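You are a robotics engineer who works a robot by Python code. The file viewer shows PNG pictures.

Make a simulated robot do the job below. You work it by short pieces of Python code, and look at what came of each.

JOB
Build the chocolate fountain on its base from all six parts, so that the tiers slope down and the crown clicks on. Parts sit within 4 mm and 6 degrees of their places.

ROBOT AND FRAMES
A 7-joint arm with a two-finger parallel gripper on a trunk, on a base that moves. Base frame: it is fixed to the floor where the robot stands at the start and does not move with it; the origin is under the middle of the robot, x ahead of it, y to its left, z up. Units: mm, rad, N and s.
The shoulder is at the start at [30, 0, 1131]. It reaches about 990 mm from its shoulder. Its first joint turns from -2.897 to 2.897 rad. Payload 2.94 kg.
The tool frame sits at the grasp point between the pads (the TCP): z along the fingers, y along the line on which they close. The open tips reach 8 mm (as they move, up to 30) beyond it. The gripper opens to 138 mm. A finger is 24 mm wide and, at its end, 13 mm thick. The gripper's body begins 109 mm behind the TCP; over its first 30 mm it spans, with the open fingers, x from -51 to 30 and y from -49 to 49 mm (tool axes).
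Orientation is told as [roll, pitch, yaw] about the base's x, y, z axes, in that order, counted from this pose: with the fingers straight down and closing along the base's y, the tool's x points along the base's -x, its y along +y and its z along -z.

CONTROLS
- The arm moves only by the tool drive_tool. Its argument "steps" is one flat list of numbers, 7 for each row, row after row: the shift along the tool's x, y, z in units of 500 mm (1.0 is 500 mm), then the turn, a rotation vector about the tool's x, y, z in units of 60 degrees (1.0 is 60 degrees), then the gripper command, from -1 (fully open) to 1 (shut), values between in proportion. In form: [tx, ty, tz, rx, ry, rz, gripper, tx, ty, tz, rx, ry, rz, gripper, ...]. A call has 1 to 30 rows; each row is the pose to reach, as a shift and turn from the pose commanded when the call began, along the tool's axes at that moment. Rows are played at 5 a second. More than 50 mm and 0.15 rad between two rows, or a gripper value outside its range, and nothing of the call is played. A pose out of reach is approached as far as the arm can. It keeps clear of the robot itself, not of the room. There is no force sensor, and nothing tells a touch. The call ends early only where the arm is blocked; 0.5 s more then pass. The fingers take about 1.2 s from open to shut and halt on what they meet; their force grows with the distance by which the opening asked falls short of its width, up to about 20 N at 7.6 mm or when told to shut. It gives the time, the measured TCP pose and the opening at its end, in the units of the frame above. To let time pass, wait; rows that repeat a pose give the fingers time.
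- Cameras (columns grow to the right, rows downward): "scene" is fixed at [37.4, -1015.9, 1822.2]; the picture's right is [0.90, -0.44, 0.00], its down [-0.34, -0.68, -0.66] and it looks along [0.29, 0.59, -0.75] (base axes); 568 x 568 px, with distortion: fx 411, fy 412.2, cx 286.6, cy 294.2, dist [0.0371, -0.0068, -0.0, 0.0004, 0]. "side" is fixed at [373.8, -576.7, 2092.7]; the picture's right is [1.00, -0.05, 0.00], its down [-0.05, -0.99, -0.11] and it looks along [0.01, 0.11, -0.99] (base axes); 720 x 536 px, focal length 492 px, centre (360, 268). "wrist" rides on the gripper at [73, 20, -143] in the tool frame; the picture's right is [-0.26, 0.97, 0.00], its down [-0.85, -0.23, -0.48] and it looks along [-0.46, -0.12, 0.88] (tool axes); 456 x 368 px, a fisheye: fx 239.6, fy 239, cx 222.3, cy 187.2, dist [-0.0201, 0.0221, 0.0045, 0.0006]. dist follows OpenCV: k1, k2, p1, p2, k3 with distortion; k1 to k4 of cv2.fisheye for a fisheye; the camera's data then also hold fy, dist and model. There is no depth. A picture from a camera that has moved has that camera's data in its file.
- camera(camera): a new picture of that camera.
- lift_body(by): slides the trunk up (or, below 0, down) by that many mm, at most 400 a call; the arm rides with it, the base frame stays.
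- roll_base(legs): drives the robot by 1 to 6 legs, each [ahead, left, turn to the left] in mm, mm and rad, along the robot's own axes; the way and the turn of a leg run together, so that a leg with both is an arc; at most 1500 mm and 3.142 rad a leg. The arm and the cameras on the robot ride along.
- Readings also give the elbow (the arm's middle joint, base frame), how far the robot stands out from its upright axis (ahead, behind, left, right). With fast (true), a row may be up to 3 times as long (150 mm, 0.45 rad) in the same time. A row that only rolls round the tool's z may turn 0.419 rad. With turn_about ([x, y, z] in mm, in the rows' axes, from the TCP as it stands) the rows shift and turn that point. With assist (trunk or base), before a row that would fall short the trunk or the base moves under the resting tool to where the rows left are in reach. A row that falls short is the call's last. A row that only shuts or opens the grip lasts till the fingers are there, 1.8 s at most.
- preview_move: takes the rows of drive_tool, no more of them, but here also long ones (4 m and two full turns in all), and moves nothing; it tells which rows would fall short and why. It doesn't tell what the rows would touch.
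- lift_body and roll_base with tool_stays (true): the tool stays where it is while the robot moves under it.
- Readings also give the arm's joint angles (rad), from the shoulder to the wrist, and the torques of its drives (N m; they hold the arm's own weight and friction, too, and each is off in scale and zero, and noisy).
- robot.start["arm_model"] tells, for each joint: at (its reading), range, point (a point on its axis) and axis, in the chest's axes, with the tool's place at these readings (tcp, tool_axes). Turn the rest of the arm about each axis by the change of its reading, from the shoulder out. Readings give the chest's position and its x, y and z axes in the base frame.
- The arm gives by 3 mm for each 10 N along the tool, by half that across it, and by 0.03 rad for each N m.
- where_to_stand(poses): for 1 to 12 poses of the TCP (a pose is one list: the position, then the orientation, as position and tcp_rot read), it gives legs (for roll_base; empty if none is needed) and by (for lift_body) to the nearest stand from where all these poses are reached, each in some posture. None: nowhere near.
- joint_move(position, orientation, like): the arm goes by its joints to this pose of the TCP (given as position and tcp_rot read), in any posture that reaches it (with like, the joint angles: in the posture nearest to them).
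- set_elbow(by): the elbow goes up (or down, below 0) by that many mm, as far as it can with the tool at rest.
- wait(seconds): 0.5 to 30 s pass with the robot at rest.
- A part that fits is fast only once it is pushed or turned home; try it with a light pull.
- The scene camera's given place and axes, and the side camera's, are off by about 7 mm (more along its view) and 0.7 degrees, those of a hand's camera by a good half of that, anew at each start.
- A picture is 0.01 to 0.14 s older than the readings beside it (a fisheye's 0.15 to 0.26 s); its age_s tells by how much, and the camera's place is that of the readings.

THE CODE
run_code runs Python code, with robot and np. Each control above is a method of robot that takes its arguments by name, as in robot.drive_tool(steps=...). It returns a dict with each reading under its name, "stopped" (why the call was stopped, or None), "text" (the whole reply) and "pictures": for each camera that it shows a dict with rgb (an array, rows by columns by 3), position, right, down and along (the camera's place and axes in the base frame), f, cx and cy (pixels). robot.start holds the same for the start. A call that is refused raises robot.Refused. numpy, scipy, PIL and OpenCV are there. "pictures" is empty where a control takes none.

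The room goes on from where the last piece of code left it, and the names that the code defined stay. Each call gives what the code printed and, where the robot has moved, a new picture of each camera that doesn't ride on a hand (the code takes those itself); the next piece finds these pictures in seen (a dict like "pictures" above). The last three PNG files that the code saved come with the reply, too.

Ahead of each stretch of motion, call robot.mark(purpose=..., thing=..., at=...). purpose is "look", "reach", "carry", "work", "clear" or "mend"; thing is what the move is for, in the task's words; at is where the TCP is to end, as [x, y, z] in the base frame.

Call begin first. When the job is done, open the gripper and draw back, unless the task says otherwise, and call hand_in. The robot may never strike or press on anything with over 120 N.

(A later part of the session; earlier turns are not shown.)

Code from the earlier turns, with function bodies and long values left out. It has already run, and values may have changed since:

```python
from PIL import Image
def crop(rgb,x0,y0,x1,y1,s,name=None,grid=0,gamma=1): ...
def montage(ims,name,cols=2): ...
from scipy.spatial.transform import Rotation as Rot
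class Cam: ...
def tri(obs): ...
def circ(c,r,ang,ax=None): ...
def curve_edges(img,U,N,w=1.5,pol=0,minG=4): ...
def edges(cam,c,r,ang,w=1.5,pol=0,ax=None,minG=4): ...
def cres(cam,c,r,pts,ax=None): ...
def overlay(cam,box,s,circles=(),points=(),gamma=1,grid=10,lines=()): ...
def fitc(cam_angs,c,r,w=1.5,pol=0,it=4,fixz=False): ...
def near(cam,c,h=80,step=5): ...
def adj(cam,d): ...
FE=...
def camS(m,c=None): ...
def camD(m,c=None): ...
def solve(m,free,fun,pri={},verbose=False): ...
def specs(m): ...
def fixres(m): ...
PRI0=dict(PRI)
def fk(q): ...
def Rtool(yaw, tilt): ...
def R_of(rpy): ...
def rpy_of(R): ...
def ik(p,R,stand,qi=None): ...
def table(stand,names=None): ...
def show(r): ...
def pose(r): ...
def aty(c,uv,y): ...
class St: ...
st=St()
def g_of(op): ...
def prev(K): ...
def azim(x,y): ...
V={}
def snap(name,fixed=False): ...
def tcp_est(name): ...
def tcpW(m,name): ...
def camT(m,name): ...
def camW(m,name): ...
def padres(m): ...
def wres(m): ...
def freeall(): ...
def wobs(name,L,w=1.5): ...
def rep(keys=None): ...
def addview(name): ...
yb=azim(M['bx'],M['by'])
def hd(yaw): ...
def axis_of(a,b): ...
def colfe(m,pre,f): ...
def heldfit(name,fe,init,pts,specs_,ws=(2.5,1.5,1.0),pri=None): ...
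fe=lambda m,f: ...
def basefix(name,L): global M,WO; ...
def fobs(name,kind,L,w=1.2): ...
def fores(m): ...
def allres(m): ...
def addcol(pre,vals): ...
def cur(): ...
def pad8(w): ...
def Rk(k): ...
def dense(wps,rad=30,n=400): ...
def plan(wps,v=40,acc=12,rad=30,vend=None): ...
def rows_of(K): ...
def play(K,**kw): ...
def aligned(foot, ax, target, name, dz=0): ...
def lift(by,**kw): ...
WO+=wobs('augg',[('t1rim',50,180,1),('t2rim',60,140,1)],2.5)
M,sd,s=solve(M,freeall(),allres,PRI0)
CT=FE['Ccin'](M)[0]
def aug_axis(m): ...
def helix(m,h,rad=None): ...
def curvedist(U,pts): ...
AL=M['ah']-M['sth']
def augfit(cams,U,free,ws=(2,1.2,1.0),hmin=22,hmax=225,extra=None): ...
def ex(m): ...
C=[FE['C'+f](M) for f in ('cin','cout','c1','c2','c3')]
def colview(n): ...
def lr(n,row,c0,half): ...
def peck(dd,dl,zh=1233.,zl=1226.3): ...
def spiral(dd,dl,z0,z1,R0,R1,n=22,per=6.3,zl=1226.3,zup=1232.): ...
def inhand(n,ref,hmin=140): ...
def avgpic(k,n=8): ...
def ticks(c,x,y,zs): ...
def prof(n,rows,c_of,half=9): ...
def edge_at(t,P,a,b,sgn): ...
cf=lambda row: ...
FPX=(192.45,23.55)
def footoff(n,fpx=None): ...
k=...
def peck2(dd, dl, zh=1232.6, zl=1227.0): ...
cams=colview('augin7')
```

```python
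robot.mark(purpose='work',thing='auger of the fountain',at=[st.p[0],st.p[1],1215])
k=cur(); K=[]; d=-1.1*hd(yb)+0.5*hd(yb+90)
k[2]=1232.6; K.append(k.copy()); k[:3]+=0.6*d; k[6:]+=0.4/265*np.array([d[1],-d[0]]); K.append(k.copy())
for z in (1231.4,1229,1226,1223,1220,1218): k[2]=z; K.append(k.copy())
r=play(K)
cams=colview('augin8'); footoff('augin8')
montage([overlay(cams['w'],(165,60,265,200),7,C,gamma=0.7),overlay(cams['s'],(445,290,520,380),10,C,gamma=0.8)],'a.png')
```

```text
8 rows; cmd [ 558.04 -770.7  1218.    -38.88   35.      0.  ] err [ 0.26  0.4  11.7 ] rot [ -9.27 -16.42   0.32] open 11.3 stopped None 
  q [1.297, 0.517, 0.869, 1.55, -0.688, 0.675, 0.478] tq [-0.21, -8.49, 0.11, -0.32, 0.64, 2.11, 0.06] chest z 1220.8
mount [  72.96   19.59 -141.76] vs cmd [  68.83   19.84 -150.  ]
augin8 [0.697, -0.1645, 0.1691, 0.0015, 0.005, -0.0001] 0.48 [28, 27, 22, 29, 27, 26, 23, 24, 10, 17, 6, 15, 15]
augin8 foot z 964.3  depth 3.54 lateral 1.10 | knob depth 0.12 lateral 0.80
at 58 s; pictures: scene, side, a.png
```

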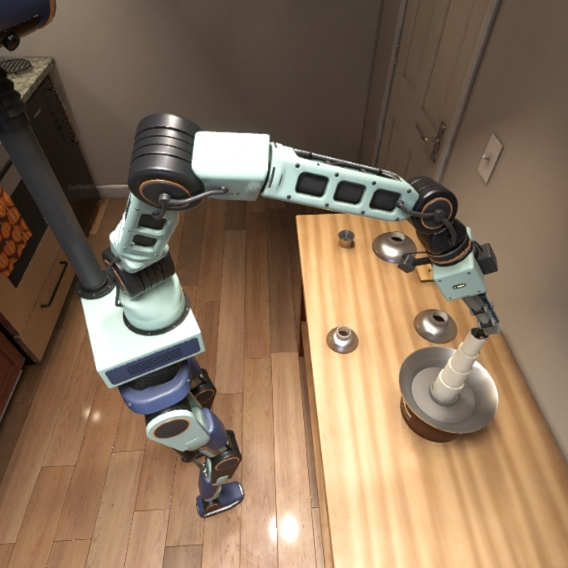

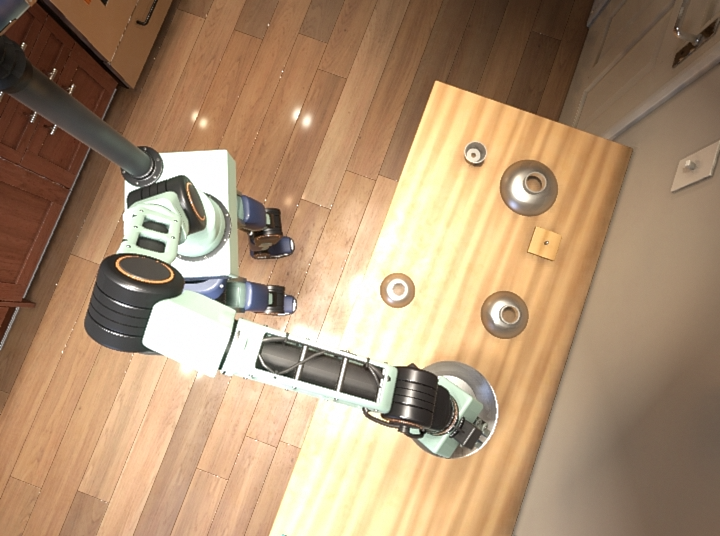

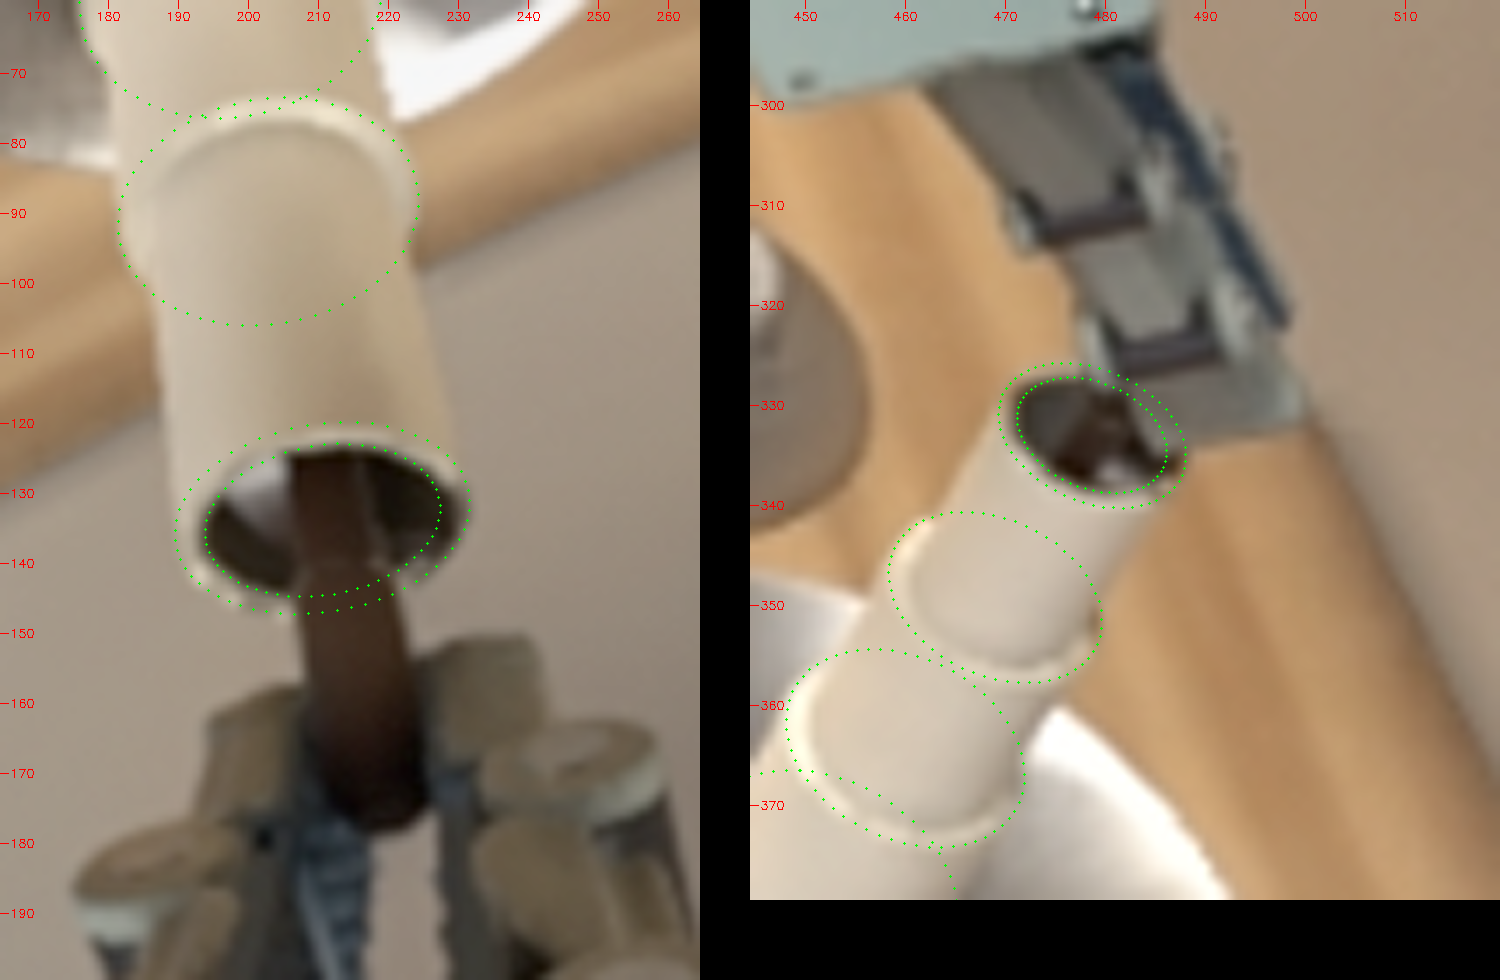

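```python
def turned(k,deg,c=None):
    c=CT if c is None else c
    k=k.copy(); R2=Rot.from_euler('z',deg,degrees=True).as_matrix()[:2,:2]
    k[:2]=c[:2]+R2@(k[:2]-c[:2]); k[3]+=deg; k[6:]=R2@k[6:]; return k
k=cur(); k[2]=1227.0
prev([k]+[turned(k,a) for a in np.arange(7.5,68,7.5)])
robot.mark(purpose='work',thing='auger of the fountain',at=turned(k,45)[:3].tolist())
dropped=False
for step in range(3):
    K=([k] if step==0 else [])+[turned(k,15*step+a) for a in (4,11,15)]
    r=play(K)
    if r['position'][2]-st.p[2]<1.3 and r['joint torques'][5]<-0.9: dropped=True; break
print(dropped,st.yaw)
cams=colview('augt1')
montage([overlay(cams['w'],(165,60,265,200),7,C,gamma=0.7),overlay(cams['s'],(445,290,520,380),10,C,gamma=0.8)],'a.png')
```

```text
10 every row is in reach
4 rows; cmd [ 557.32 -771.5  1227.    -23.88   35.      0.  ] err [0.08 0.1  3.  ] rot [-4.98 -4.99 -2.56] open 11.8 stopped None 
  q [1.457, 0.611, 1.045, 1.513, -0.585, 0.709, 0.087] tq [-0.21, -19.48, 3.29, -8.97, -0.07, -0.72, 0.01] chest z 1221.3
3 rows; cmd [ 556.84 -772.46 1227.     -8.88   35.      0.  ] err [ 0.06 -0.74  0.1 ] rot [-1.77 -0.31  0.22] open 11.8 stopped None 
  q [1.545, 0.768, 1.21, 1.424, -0.571, 0.829, -0.246] tq [-0.22, -23.74, 4.87, -9.76, 0.22, -1.46, 0.1] chest z 1221.9
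True -8.876461046380605
mount [  72.46   19.3  -143.16] vs cmd [  72.36   18.68 -143.08]
augt1 [-0.0955, -0.9938, -1.6062, 0.0001, 0.0023, 0.0001] 0.48 [29, 28, 28, 29, 28, 27, 29, 29, 15, 17, 12, 15, 15]
at 60 s; pictures: scene, side, a.png
```

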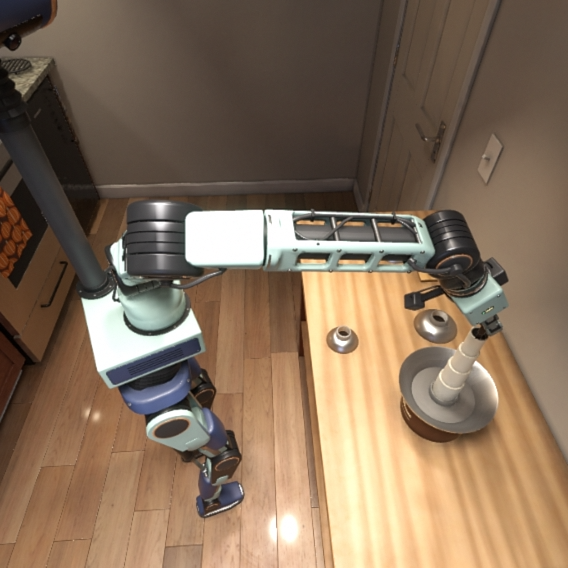

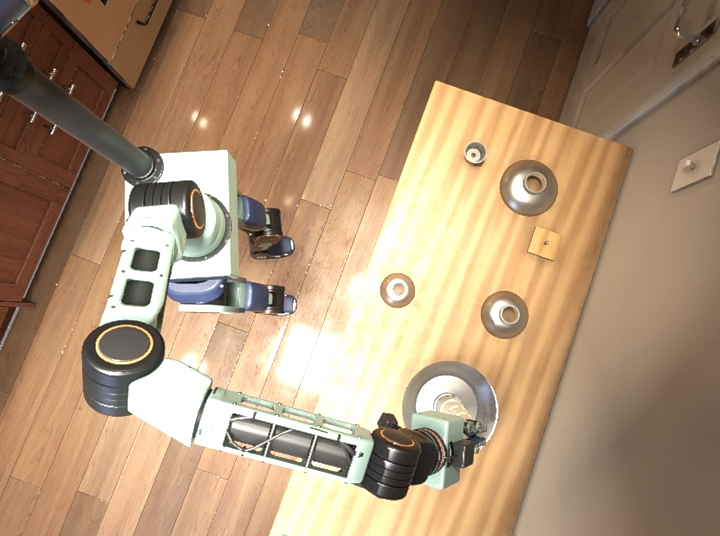

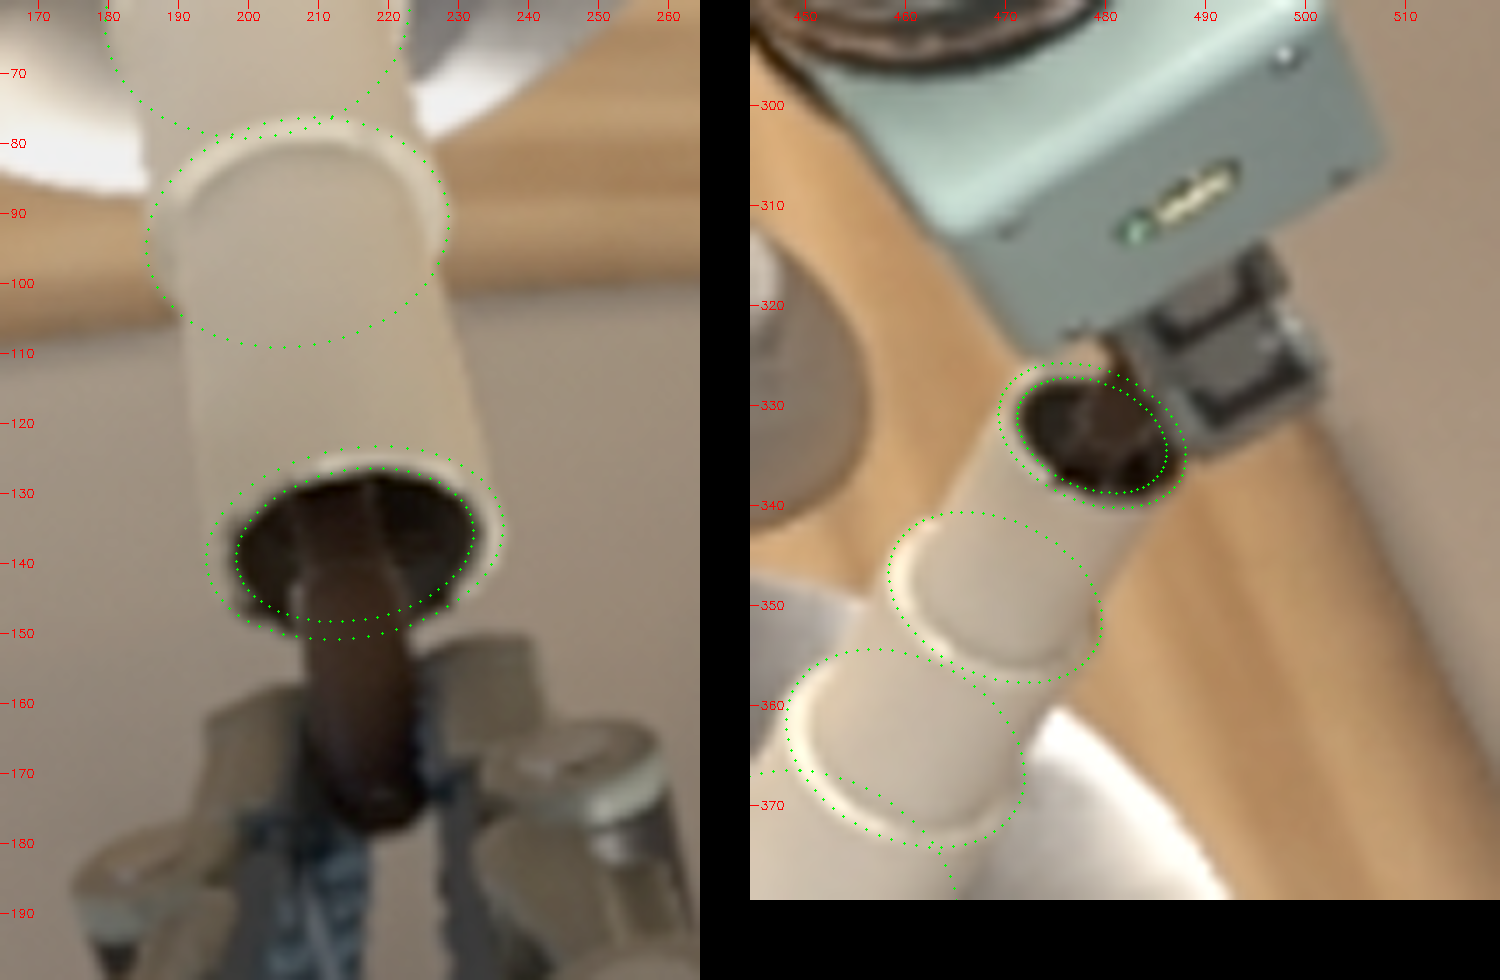

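```python
k=cur(); k[:3]+=1.2*hd(st.yaw+90); k[2]=1214.5
robot.mark(purpose='carry',thing='auger of the fountain',at=k[:3].tolist())
r=play(plan([k],v=3.5,acc=3))
cams=colview('augt2')
c=cams['w']; p,R=tcpW(M,'augt2'); dk=c.atz((218.2,170),p[2]-266.7+AL-5.8)-[CT[0],CT[1],0]; print('knob',dk,'tcp',p)
montage([overlay(cams['w'],(165,90,265,200),8,C,gamma=0.5),overlay(cams['s'],(445,290,520,380),10,C,gamma=0.8)],'a.png')
```

```text
4 rows; cmd [ 557.02 -771.27 1214.5    -8.88   35.      0.  ] err [0.08 1.87 1.  ] rot [-3.69 -2.03 -0.94] open 11.8 stopped None 
  q [1.546, 0.771, 1.197, 1.456, -0.576, 0.792, -0.239] tq [-0.15, -22.37, 4.56, -8.28, 0.44, -0.95, 0.19] chest z 1222.0
mount [  72.88   17.06 -141.64] vs cmd [  72.87   19.3  -142.33]
augt2 [0.2798, -2.385, 0.1193, 0.0015, 0.0025, -0.0] 0.49 [28, 27, 24, 28, 26, 28, 21, 30, 22, 18, 14, 15, 15]
knob [  -0.21   -0.33 1203.44] tcp [ 556.93 -772.72 1215.5 ]
at 61 s; pictures: scene, side, a.png
```

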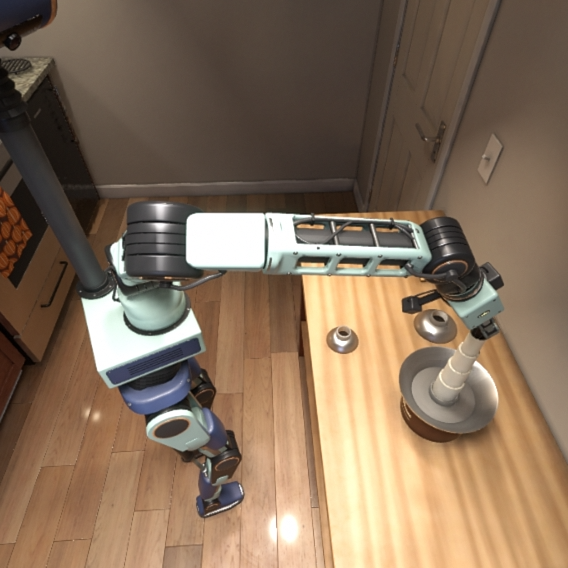

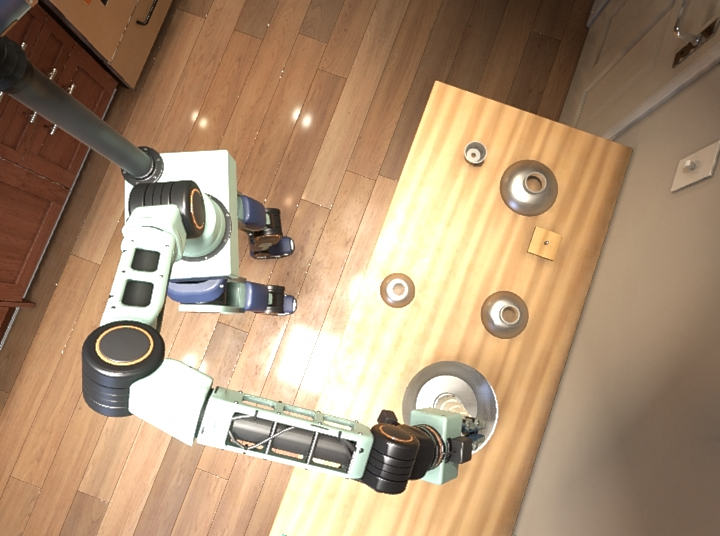

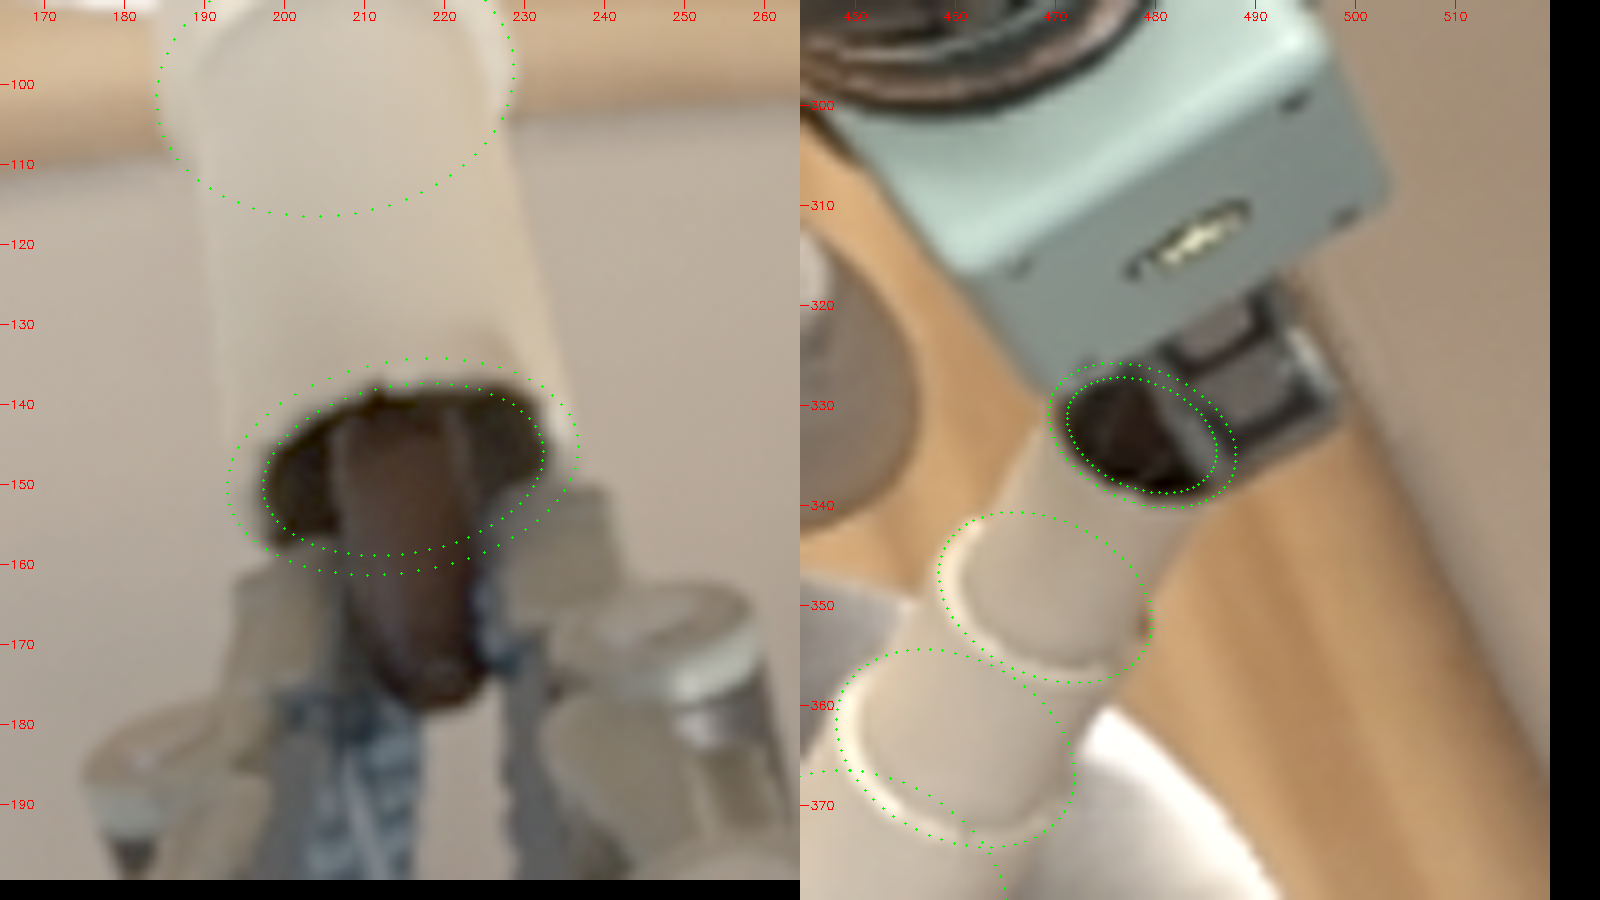

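```python
k=cur(); k[2]+=1.5; k[5]=30
robot.mark(purpose='clear',thing='auger of the fountain',at=(k[:3]-60*st.R[:,2]).tolist())
k2=k.copy(); k2[5]=40
K=np.vstack([[k,k2]]); play(K)
TT=42.
y1=azim(M['t1x'],M['t1y'])
G1=np.array([M['t1x'],M['t1y'],M['tz']+37+29])-9*hd(y1); P1=G1-75*Rtool(y1,TT)[:,2]
back=st.p-55*st.R[:,2]
wps=[np.r_[back,st.yaw,35,50,st.ex],np.r_[660,-520,1240,0,39,66],np.r_[P1[:2],P1[2]+160,y1,TT,82]]
K=plan(wps,v=44,acc=12,rad=[40,120]); prev(K); print(K[:,:4],P1)
robot.mark(purpose='reach',thing='largest tier',at=P1.tolist())
play(K); lift(-160)
c=snap('t1pre'); addview('t1pre')
C1=[FE[f](M) for f in ('t1rim','t1i','t1o')]
Image.fromarray(overlay(camW(M,'t1pre'),(110,50,340,230),6,C1)).save('a.png')
montage([overlay(camS(M,V['t1pre']['scene']),(455,305,505,355),14,C),overlay(camD(M,V['t1pre']['side']),(445,405,495,455),14,C)],'c.png')
```

```text
2 rows; cmd [ 557.02 -771.27 1216.     -8.88   35.     40.  ] err [1.28 0.67 0.9 ] rot [-4.81 -3.88 -2.52] open 40.5 stopped None 
  q [1.548, 0.768, 1.197, 1.457, -0.574, 0.791, -0.239] tq [0.09, -21.06, 4.47, -8.96, 0.17, -0.86, 0.05] chest z 1222.0
18 every row is in reach
[[ 552.48 -770.6  1222.48   -8.88]
 [ 541.58 -767.73 1238.84   -8.84]
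 [ 537.91 -746.45 1257.37   -8.14]
 [ 556.03 -710.72 1256.15   -6.87]
 [ 575.78 -674.49 1253.08   -5.56]
 [ 595.53 -638.26 1250.01   -4.26]
 [ 615.15 -601.98 1246.61   -2.96]
 [ 634.07 -565.5  1241.43   -1.7 ]
 [ 652.18 -528.87 1234.34   -0.48]
 [ 669.42 -492.2  1225.33    0.68]
 [ 685.74 -455.58 1214.39    1.8 ]
 [ 701.12 -419.09 1201.62    2.87]
 [ 715.96 -382.71 1187.82    3.9 ]
 [ 730.79 -346.34 1173.99    4.93]
 [ 745.21 -310.96 1160.54    5.94]
 [ 756.26 -283.86 1150.24    6.71]
 [ 763.28 -266.63 1143.69    7.2 ]
 [ 766.08 -259.76 1141.08    7.4 ]] [ 766.08 -259.76  981.08]
18 rows; cmd [ 766.08 -259.76 1141.08    7.4    42.     82.  ] err [1.62 0.16 0.52] rot [ 0.23  4.1  -6.4 ] open 81.2 stopped None 
  q [0.311, 0.709, 0.668, 1.499, -0.995, 0.45, 0.731] tq [-0.24, -27.16, 3.11, -11.37, -0.48, -1.31, 0.06] chest z 1221.5
lift err [-0.18 -0.04  0.12] [ 0.23  4.1  -6.4 ] None [10.7, -353.6, 1063.3] [791.0, 283.0, 283.0, 283.0]
mount [  71.94   17.25 -141.19] vs cmd [  71.33   18.13 -141.63]
at 68 s; pictures: scene, side, a.png, c.png
```

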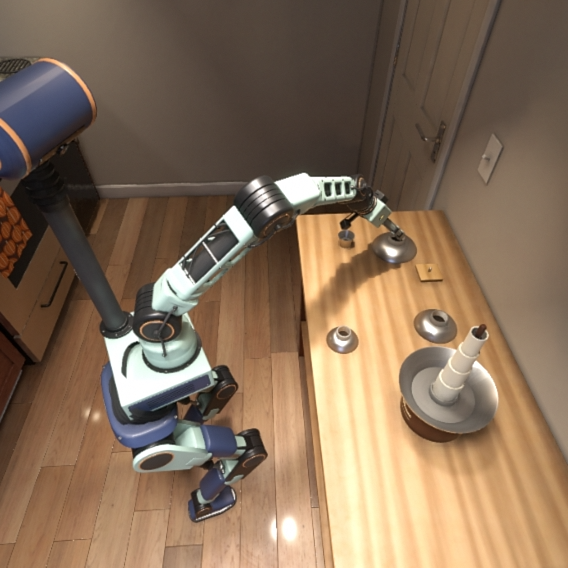

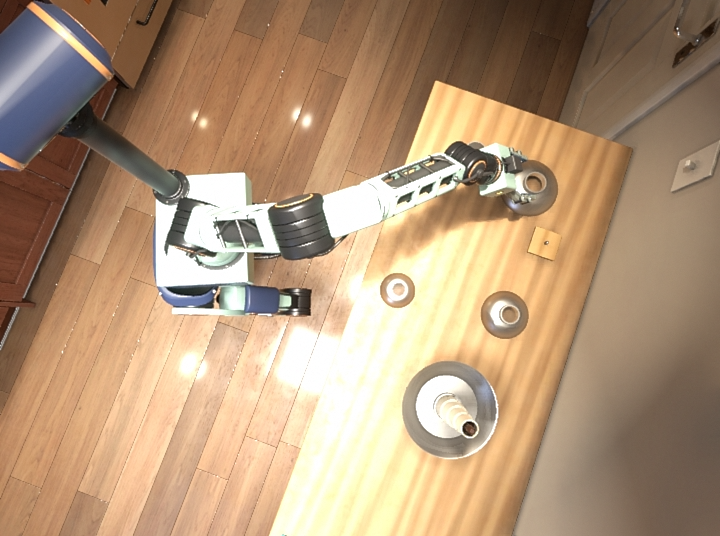

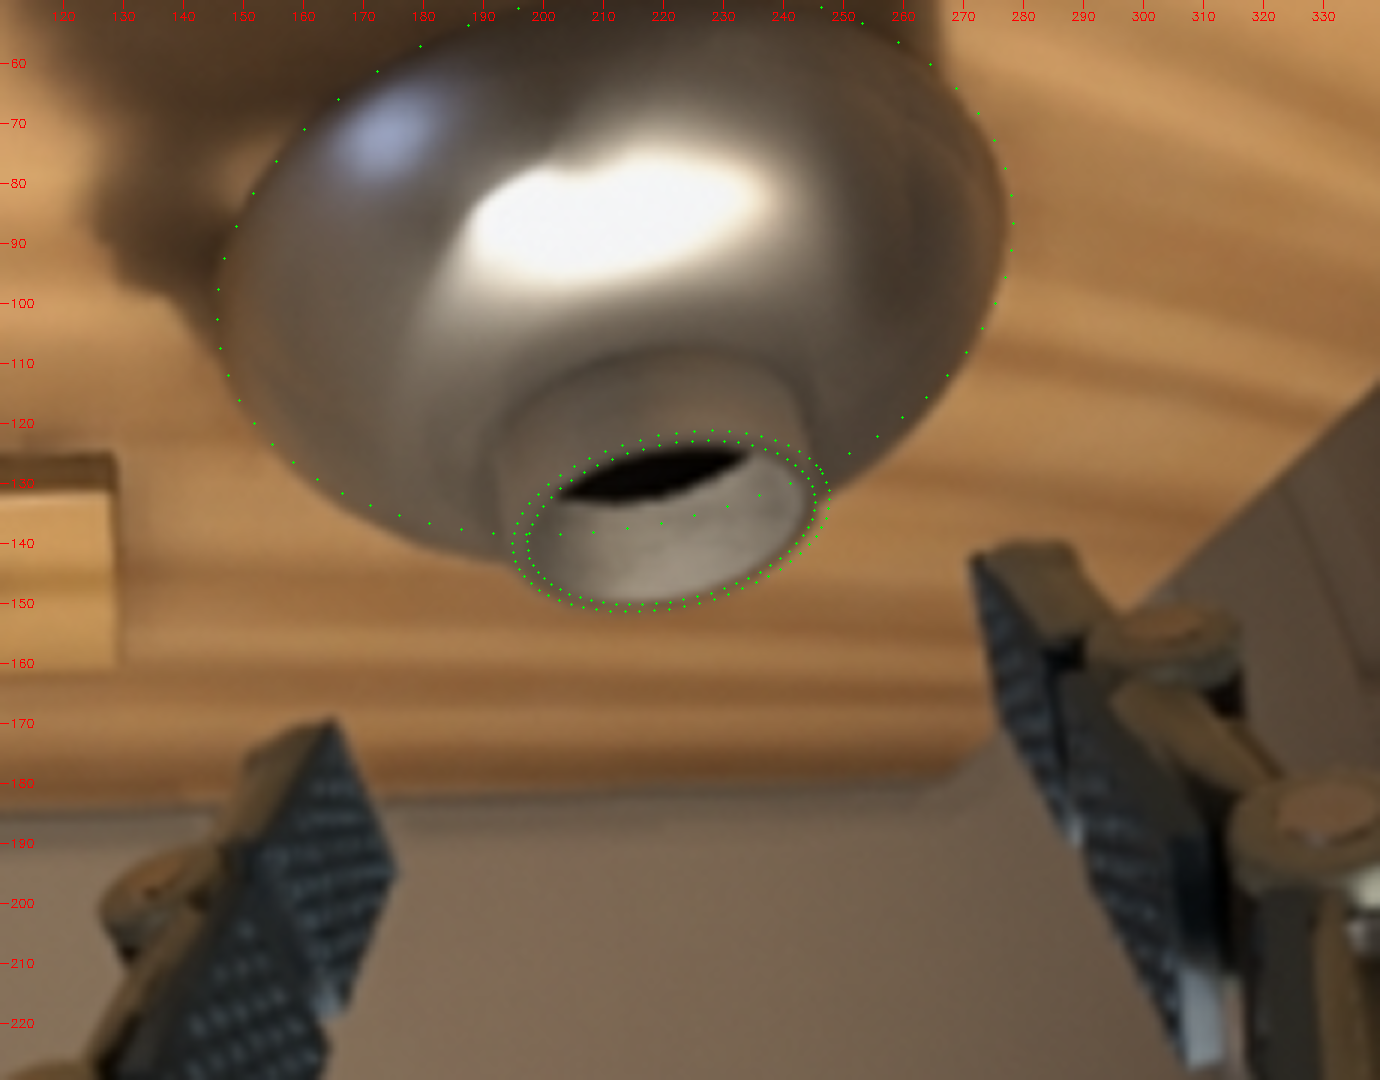

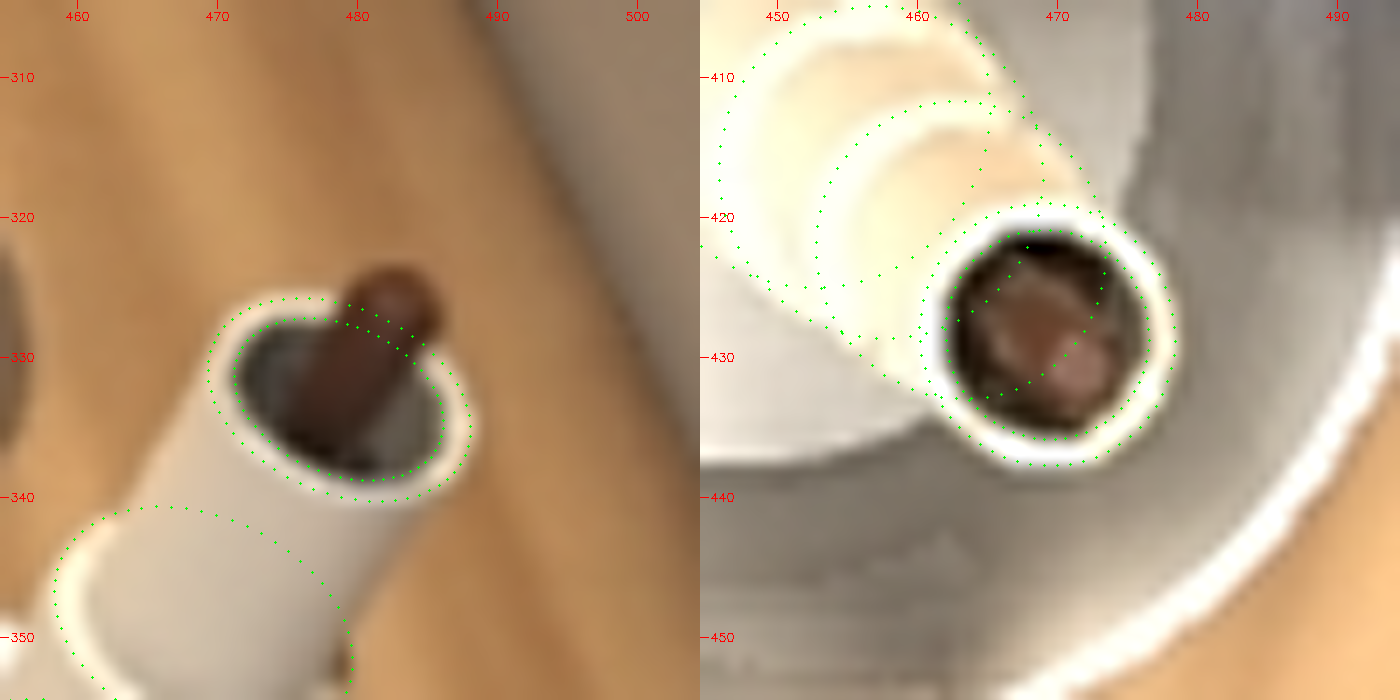

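```python
print('knob centre',tri([(camS(M),(482.6,326.8)),(camD(M),(471.2,431))]),'mouth',CT)
for i in range(6): PRI0[f't1pre_{i}']=(0,1.0 if i<3 else 0.002)
for t in ('t1','t2','t3'):
    M[t+'b']=M[t+'h']-16; PRI0[t+'b']=(M[t+'b'],4)
    FE[t+'base']=lambda m,t=t:((m[t+'x'],m[t+'y'],m['tz']+m[t+'b']),m[t+'o'])
WOall=list(WO); WO=[o for o in WO if o[0] in ('colpre','colg','colov','colov2','colup','augpre','augg')]
KEEP=('colpre','colg','colov','colov2','colup','augpre','augg','t1pre')
def freeall(): return [k for k in M if k in PRI0 and ('_' not in k or k.rsplit('_',1)[0] in KEEP)]
WOk=list(WO)
LT1=lambda t:[(t+'rim',30,75,0),(t+'rim',30,-70,0),(t+'i',40,0,-1),(t+'i',60,180,-1),(t+'o',70,180,1),(t+'base',60,0,0)]
for w_ in (2.5,1.2):
    WO=WOk+wobs('t1pre',LT1('t1'),w_); M,sd,s=solve(M,freeall(),allres,PRI0)
rep([k for k in M if k[:2] in('t1','t2','t3','tz') or k[0] in 'wk' or k[:2] in ('bx','by','Cx','Cy','Cz','ch','cr')]); print([round(M[f't1pre_{i}'],4) for i in range(6)],'tcp-cmd',tcpW(M,'t1pre')[0]-st.p)
CT=FE['Ccin'](M)[0]
C1=[FE[f](M) for f in ('t1rim','t1i','t1o','t1base')]
Image.fromarray(overlay(camW(M,'t1pre'),(135,40,290,165),9,C1,[e for n,f,e in WO if n=='t1pre'],gamma=0.7)).save('a.png')
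```

```text
knob centre (array([ 559.79, -774.22, 1205.05]), [array([-0.2, -0. ]), array([0.1, 0.1])]) mouth [ 560.72 -773.82 1184.73]
tz=859.2(2) bx=561.1(1) by=-773.8(0.9) ch=234.6(0.6) cri=13.05(0.06) cr4=16.37(0.08) cr3=19.72(0.1) cr2=23.35(0.1) cr1=27.25(0.1) ch1=69.8(0.3) ch2=124.7(0.4) ch3=180.5(0.5) t1x=825.3(1) t1y=-252.5(0.8) t1r=75.14(0.2) t1h=50.01(0.4) t1i=22.98(0.4) t1o=26.9(0.2) t2x=735.4(1) t2y=-573.6(0.7) t2r=60.3(0.2) t2h=46.51(1) t2i=19.28(0.2) t2o=23.46(0.2) t3x=471.6(0.9) t3y=-498.3(0.7) t3r=44.46(0.2) t3h=42.76(1) t3i=15.24(0.7) t3o=20.88(0.7) kx=684.8(1) ky=-165.4(1) kh=44.29(1) kr=25.53(0.4) kfh=21.25(2) kfr=17.49(0.3) khr=6.167(0.2) kbr=17.55(1) w0=-3.518(0.3) w1=0.7927(0.3) w2=1.441(2) w3=0.0003938(0.001) w4=0.005729(0.001) w5=0.004309(0.001) Cx=561.3(1) Cy=-774.1(0.9) Cz=950(2) t1b=31.26(0.4) t2b=30.54(4) t3b=26.75(4)
[-0.2691, 0.8416, 0.2528, -0.0003, 0.0004, 0.0001] tcp-cmd [-0.22 -0.01  0.32]
at 68 s; pictures: a.png
```

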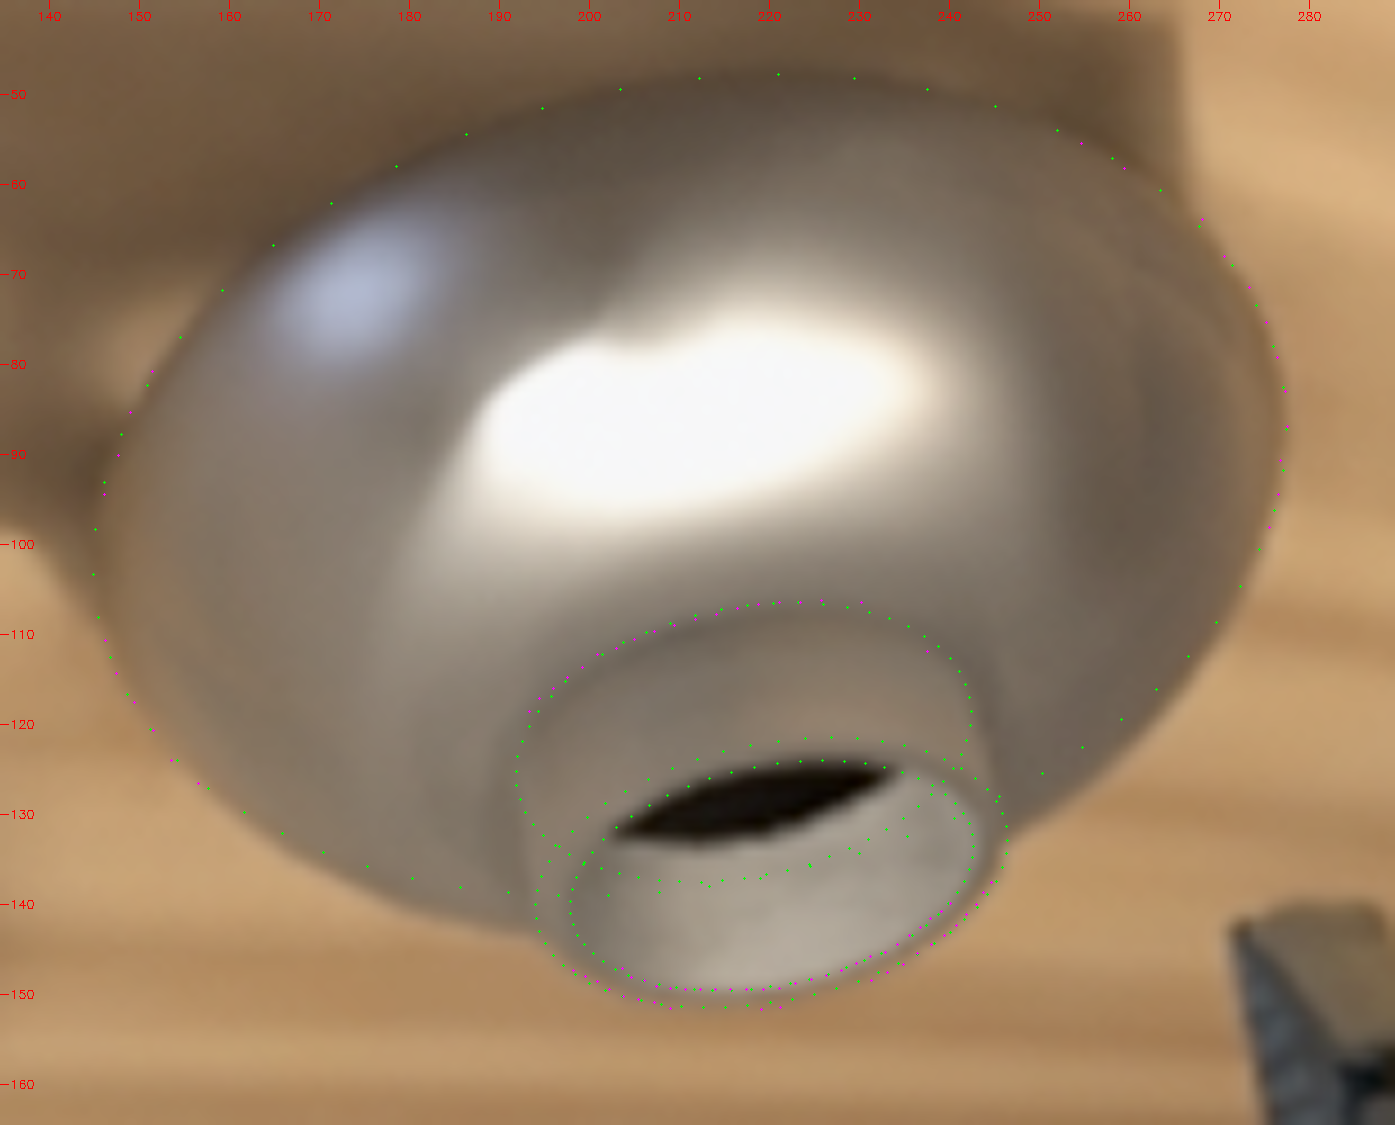

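```python
def grasp_pose(t,yaw,clear=2.5,tip=28.):
    s_,c_=np.sin(np.radians(TT)),np.cos(np.radians(TT))
    return np.array([M[t+'x'],M[t+'y'],M['tz']+M[t+'b']+clear+tip*c_+12*s_])-(25.5*s_-11.5*c_)*hd(yaw)
G1=grasp_pose('t1',y1); print(G1)
robot.mark(purpose='reach',thing='largest tier',at=G1.tolist())
play(plan([np.r_[G1,y1,TT,70]],v=22,acc=9)); c=snap('t1g'); addview('t1g')
for i in range(6): PRI0[f't1g_{i}']=(0,1.2 if i<3 else 0.002)
LT1=lambda t:[(t+'rim',30,75,0),(t+'rim',30,-70,0),(t+'i',30,0,1),(t+'i',60,180,-1),(t+'o',70,180,1),(t+'base',60,0,0)]
basefix('t1g',LT1('t1'))
def tier_in_tool(n,t):
    p,R=tcpW(M,n); b=FE[t+'base'](M)[0]; print('collar base centre in tool',R.T@(np.array(b)-p),'corner over base',(p+R@[11.5,0,25.5]-b),'tcp-cmd',p-st.p); return R.T@(np.array(b)-p)
e=tier_in_tool('t1g','t1')
Image.fromarray(overlay(camW(M,'t1g'),(100,30,340,220),6,C1,[e_ for n,f,e_ in WO if n=='t1g'],gamma=0.7)).save('a.png')
```

```text
[ 816.88 -253.55  921.84]
6 rows; cmd [ 816.88 -253.55  921.84    7.4    42.     70.  ] err [ 1.42 -0.35 -0.84] rot [-0.13  1.03 -2.07] open 69.6 stopped None 
  q [0.222, 0.913, 0.606, 1.306, -1.065, 0.433, 0.733] tq [-0.26, -32.17, 3.14, -10.48, -0.38, -1.32, 0.07] chest z 1063.2
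mount [  72.51   17.85 -142.59] vs cmd [  71.89   17.62 -141.1 ]
t1g [-1.3759, 0.2592, -1.0072, 0.0001, 0.0005, -0.0] 0.84 [10, 12, 5, 17, 25, 3]
collar base centre in tool [13.11  0.84 28.03] corner over base [-0.38 -0.89  2.96] tcp-cmd [-0.32 -0.86 -1.71]
at 70 s; pictures: scene, side, a.png
```

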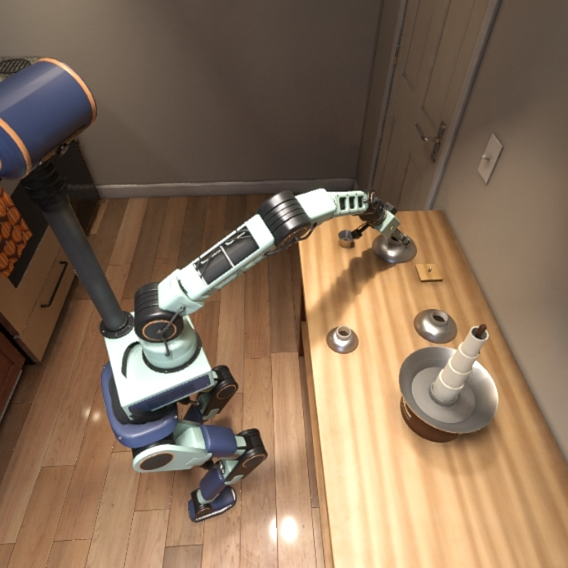

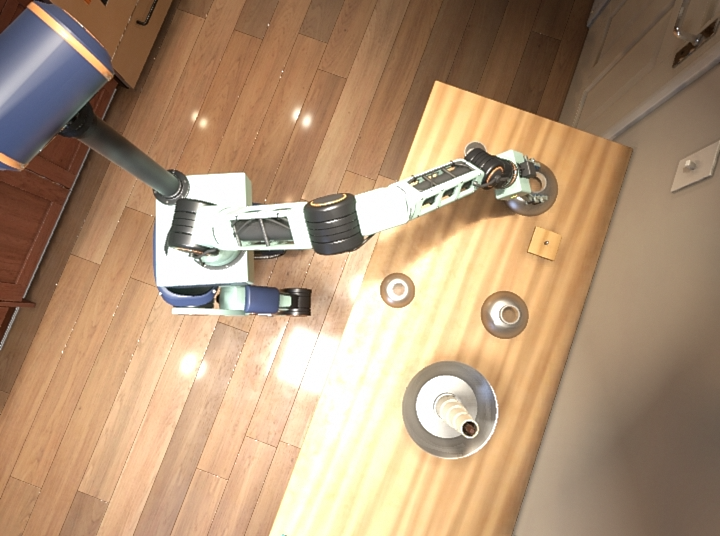

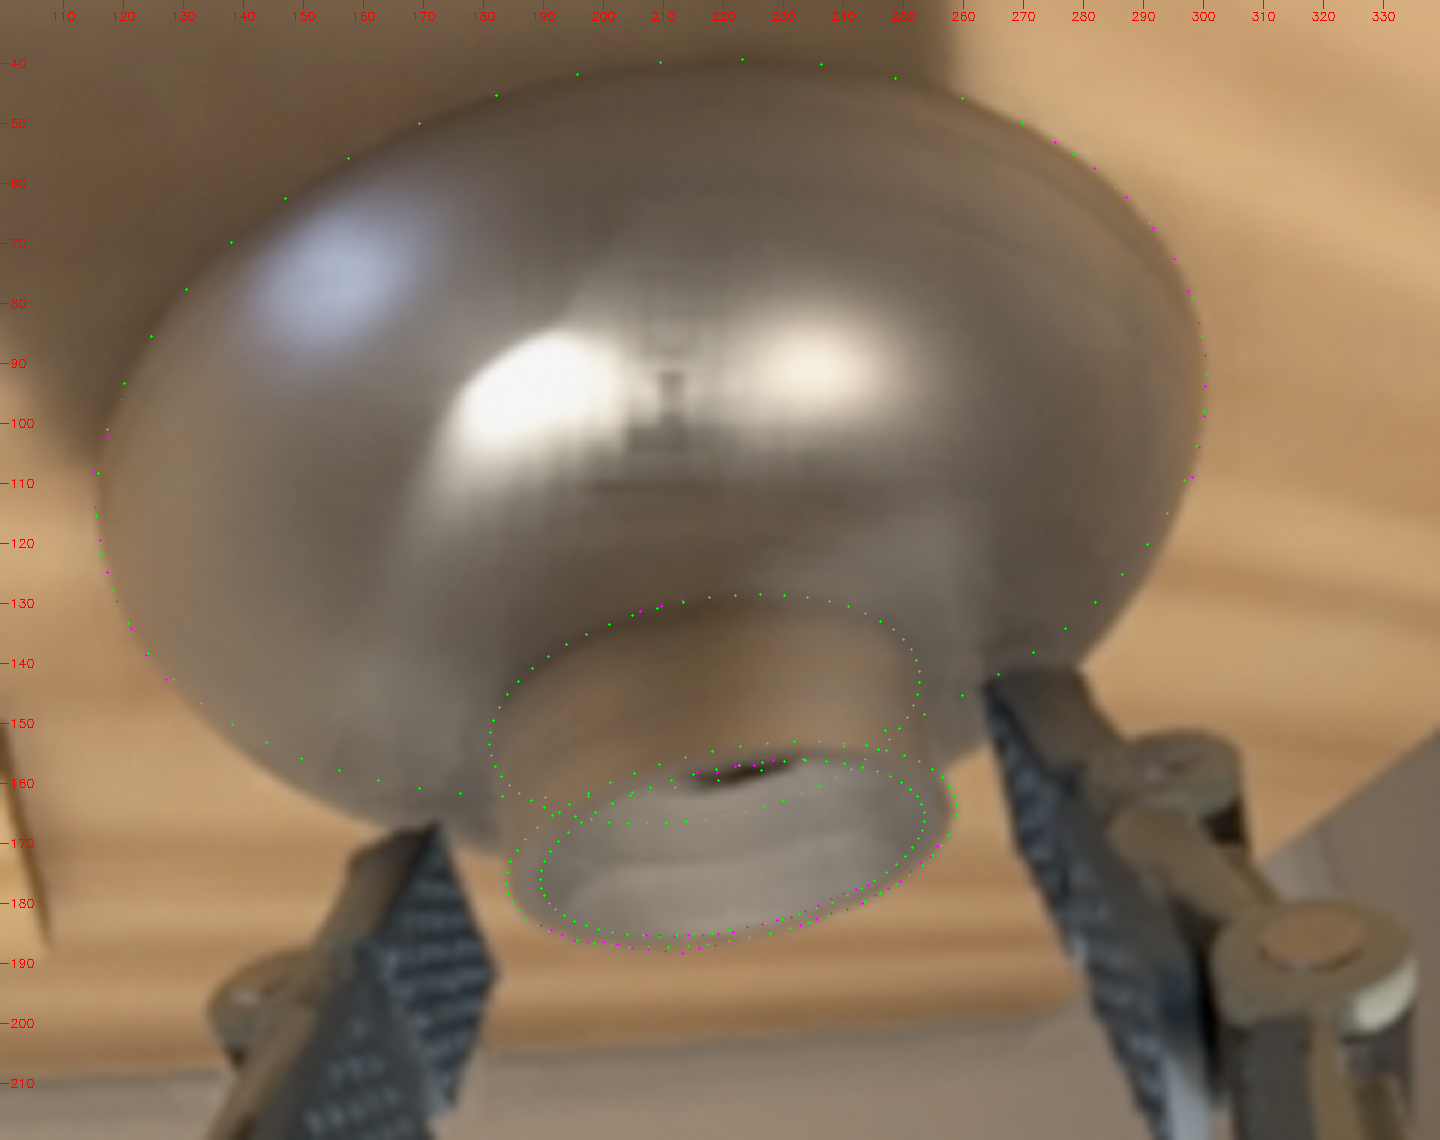

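```python
k=cur(); k[:3]+=0.8*st.R[:,1]+[0,0,0.5]; k[5]=60; k2=k.copy(); k2[5]=0
robot.mark(purpose='reach',thing='largest tier',at=k[:3].tolist())
r=play([k,k2,k2,k2]); snap('t1c'); addview('t1c')
k=cur(); k[2]+=25
robot.mark(purpose='carry',thing='largest tier',at=k[:3].tolist())
r=play(plan([k],v=12,acc=4,vend=10)); snap('t1l'); addview('t1l')
montage([crop(V[n]['cam'].rgb,100,30,340,220,4,grid=20,gamma=0.7) for n in ('t1c','t1l')],'a.png')
```

```text
4 rows; cmd [ 816.77 -252.76  922.34    7.4    42.      0.  ] err [1.73 1.46 0.86] rot [-0.13  1.03 -3.07] open 52.8 stopped None 
  q [0.222, 0.913, 0.607, 1.302, -1.061, 0.436, 0.73] tq [-0.41, -31.61, 3.24, -10.87, -0.39, -1.13, 0.1] chest z 1063.2
mount [  73.05   16.52 -142.4 ] vs cmd [  70.88   18.2  -141.81]
4 rows; cmd [ 816.77 -252.76  947.34    7.4    42.      0.  ] err [ 1.33  0.16 -0.54] rot [-0.13  1.03 -3.07] open 52.8 stopped None 
  q [0.239, 0.888, 0.648, 1.286, -1.019, 0.483, 0.679] tq [-0.11, -32.18, 3.5, -11.47, -0.53, -1.51, 0.12] chest z 1063.2
mount [  72.76   20.07 -141.74] vs cmd [  71.94   20.51 -140.48]
at 73 s; pictures: scene, side, a.png
```

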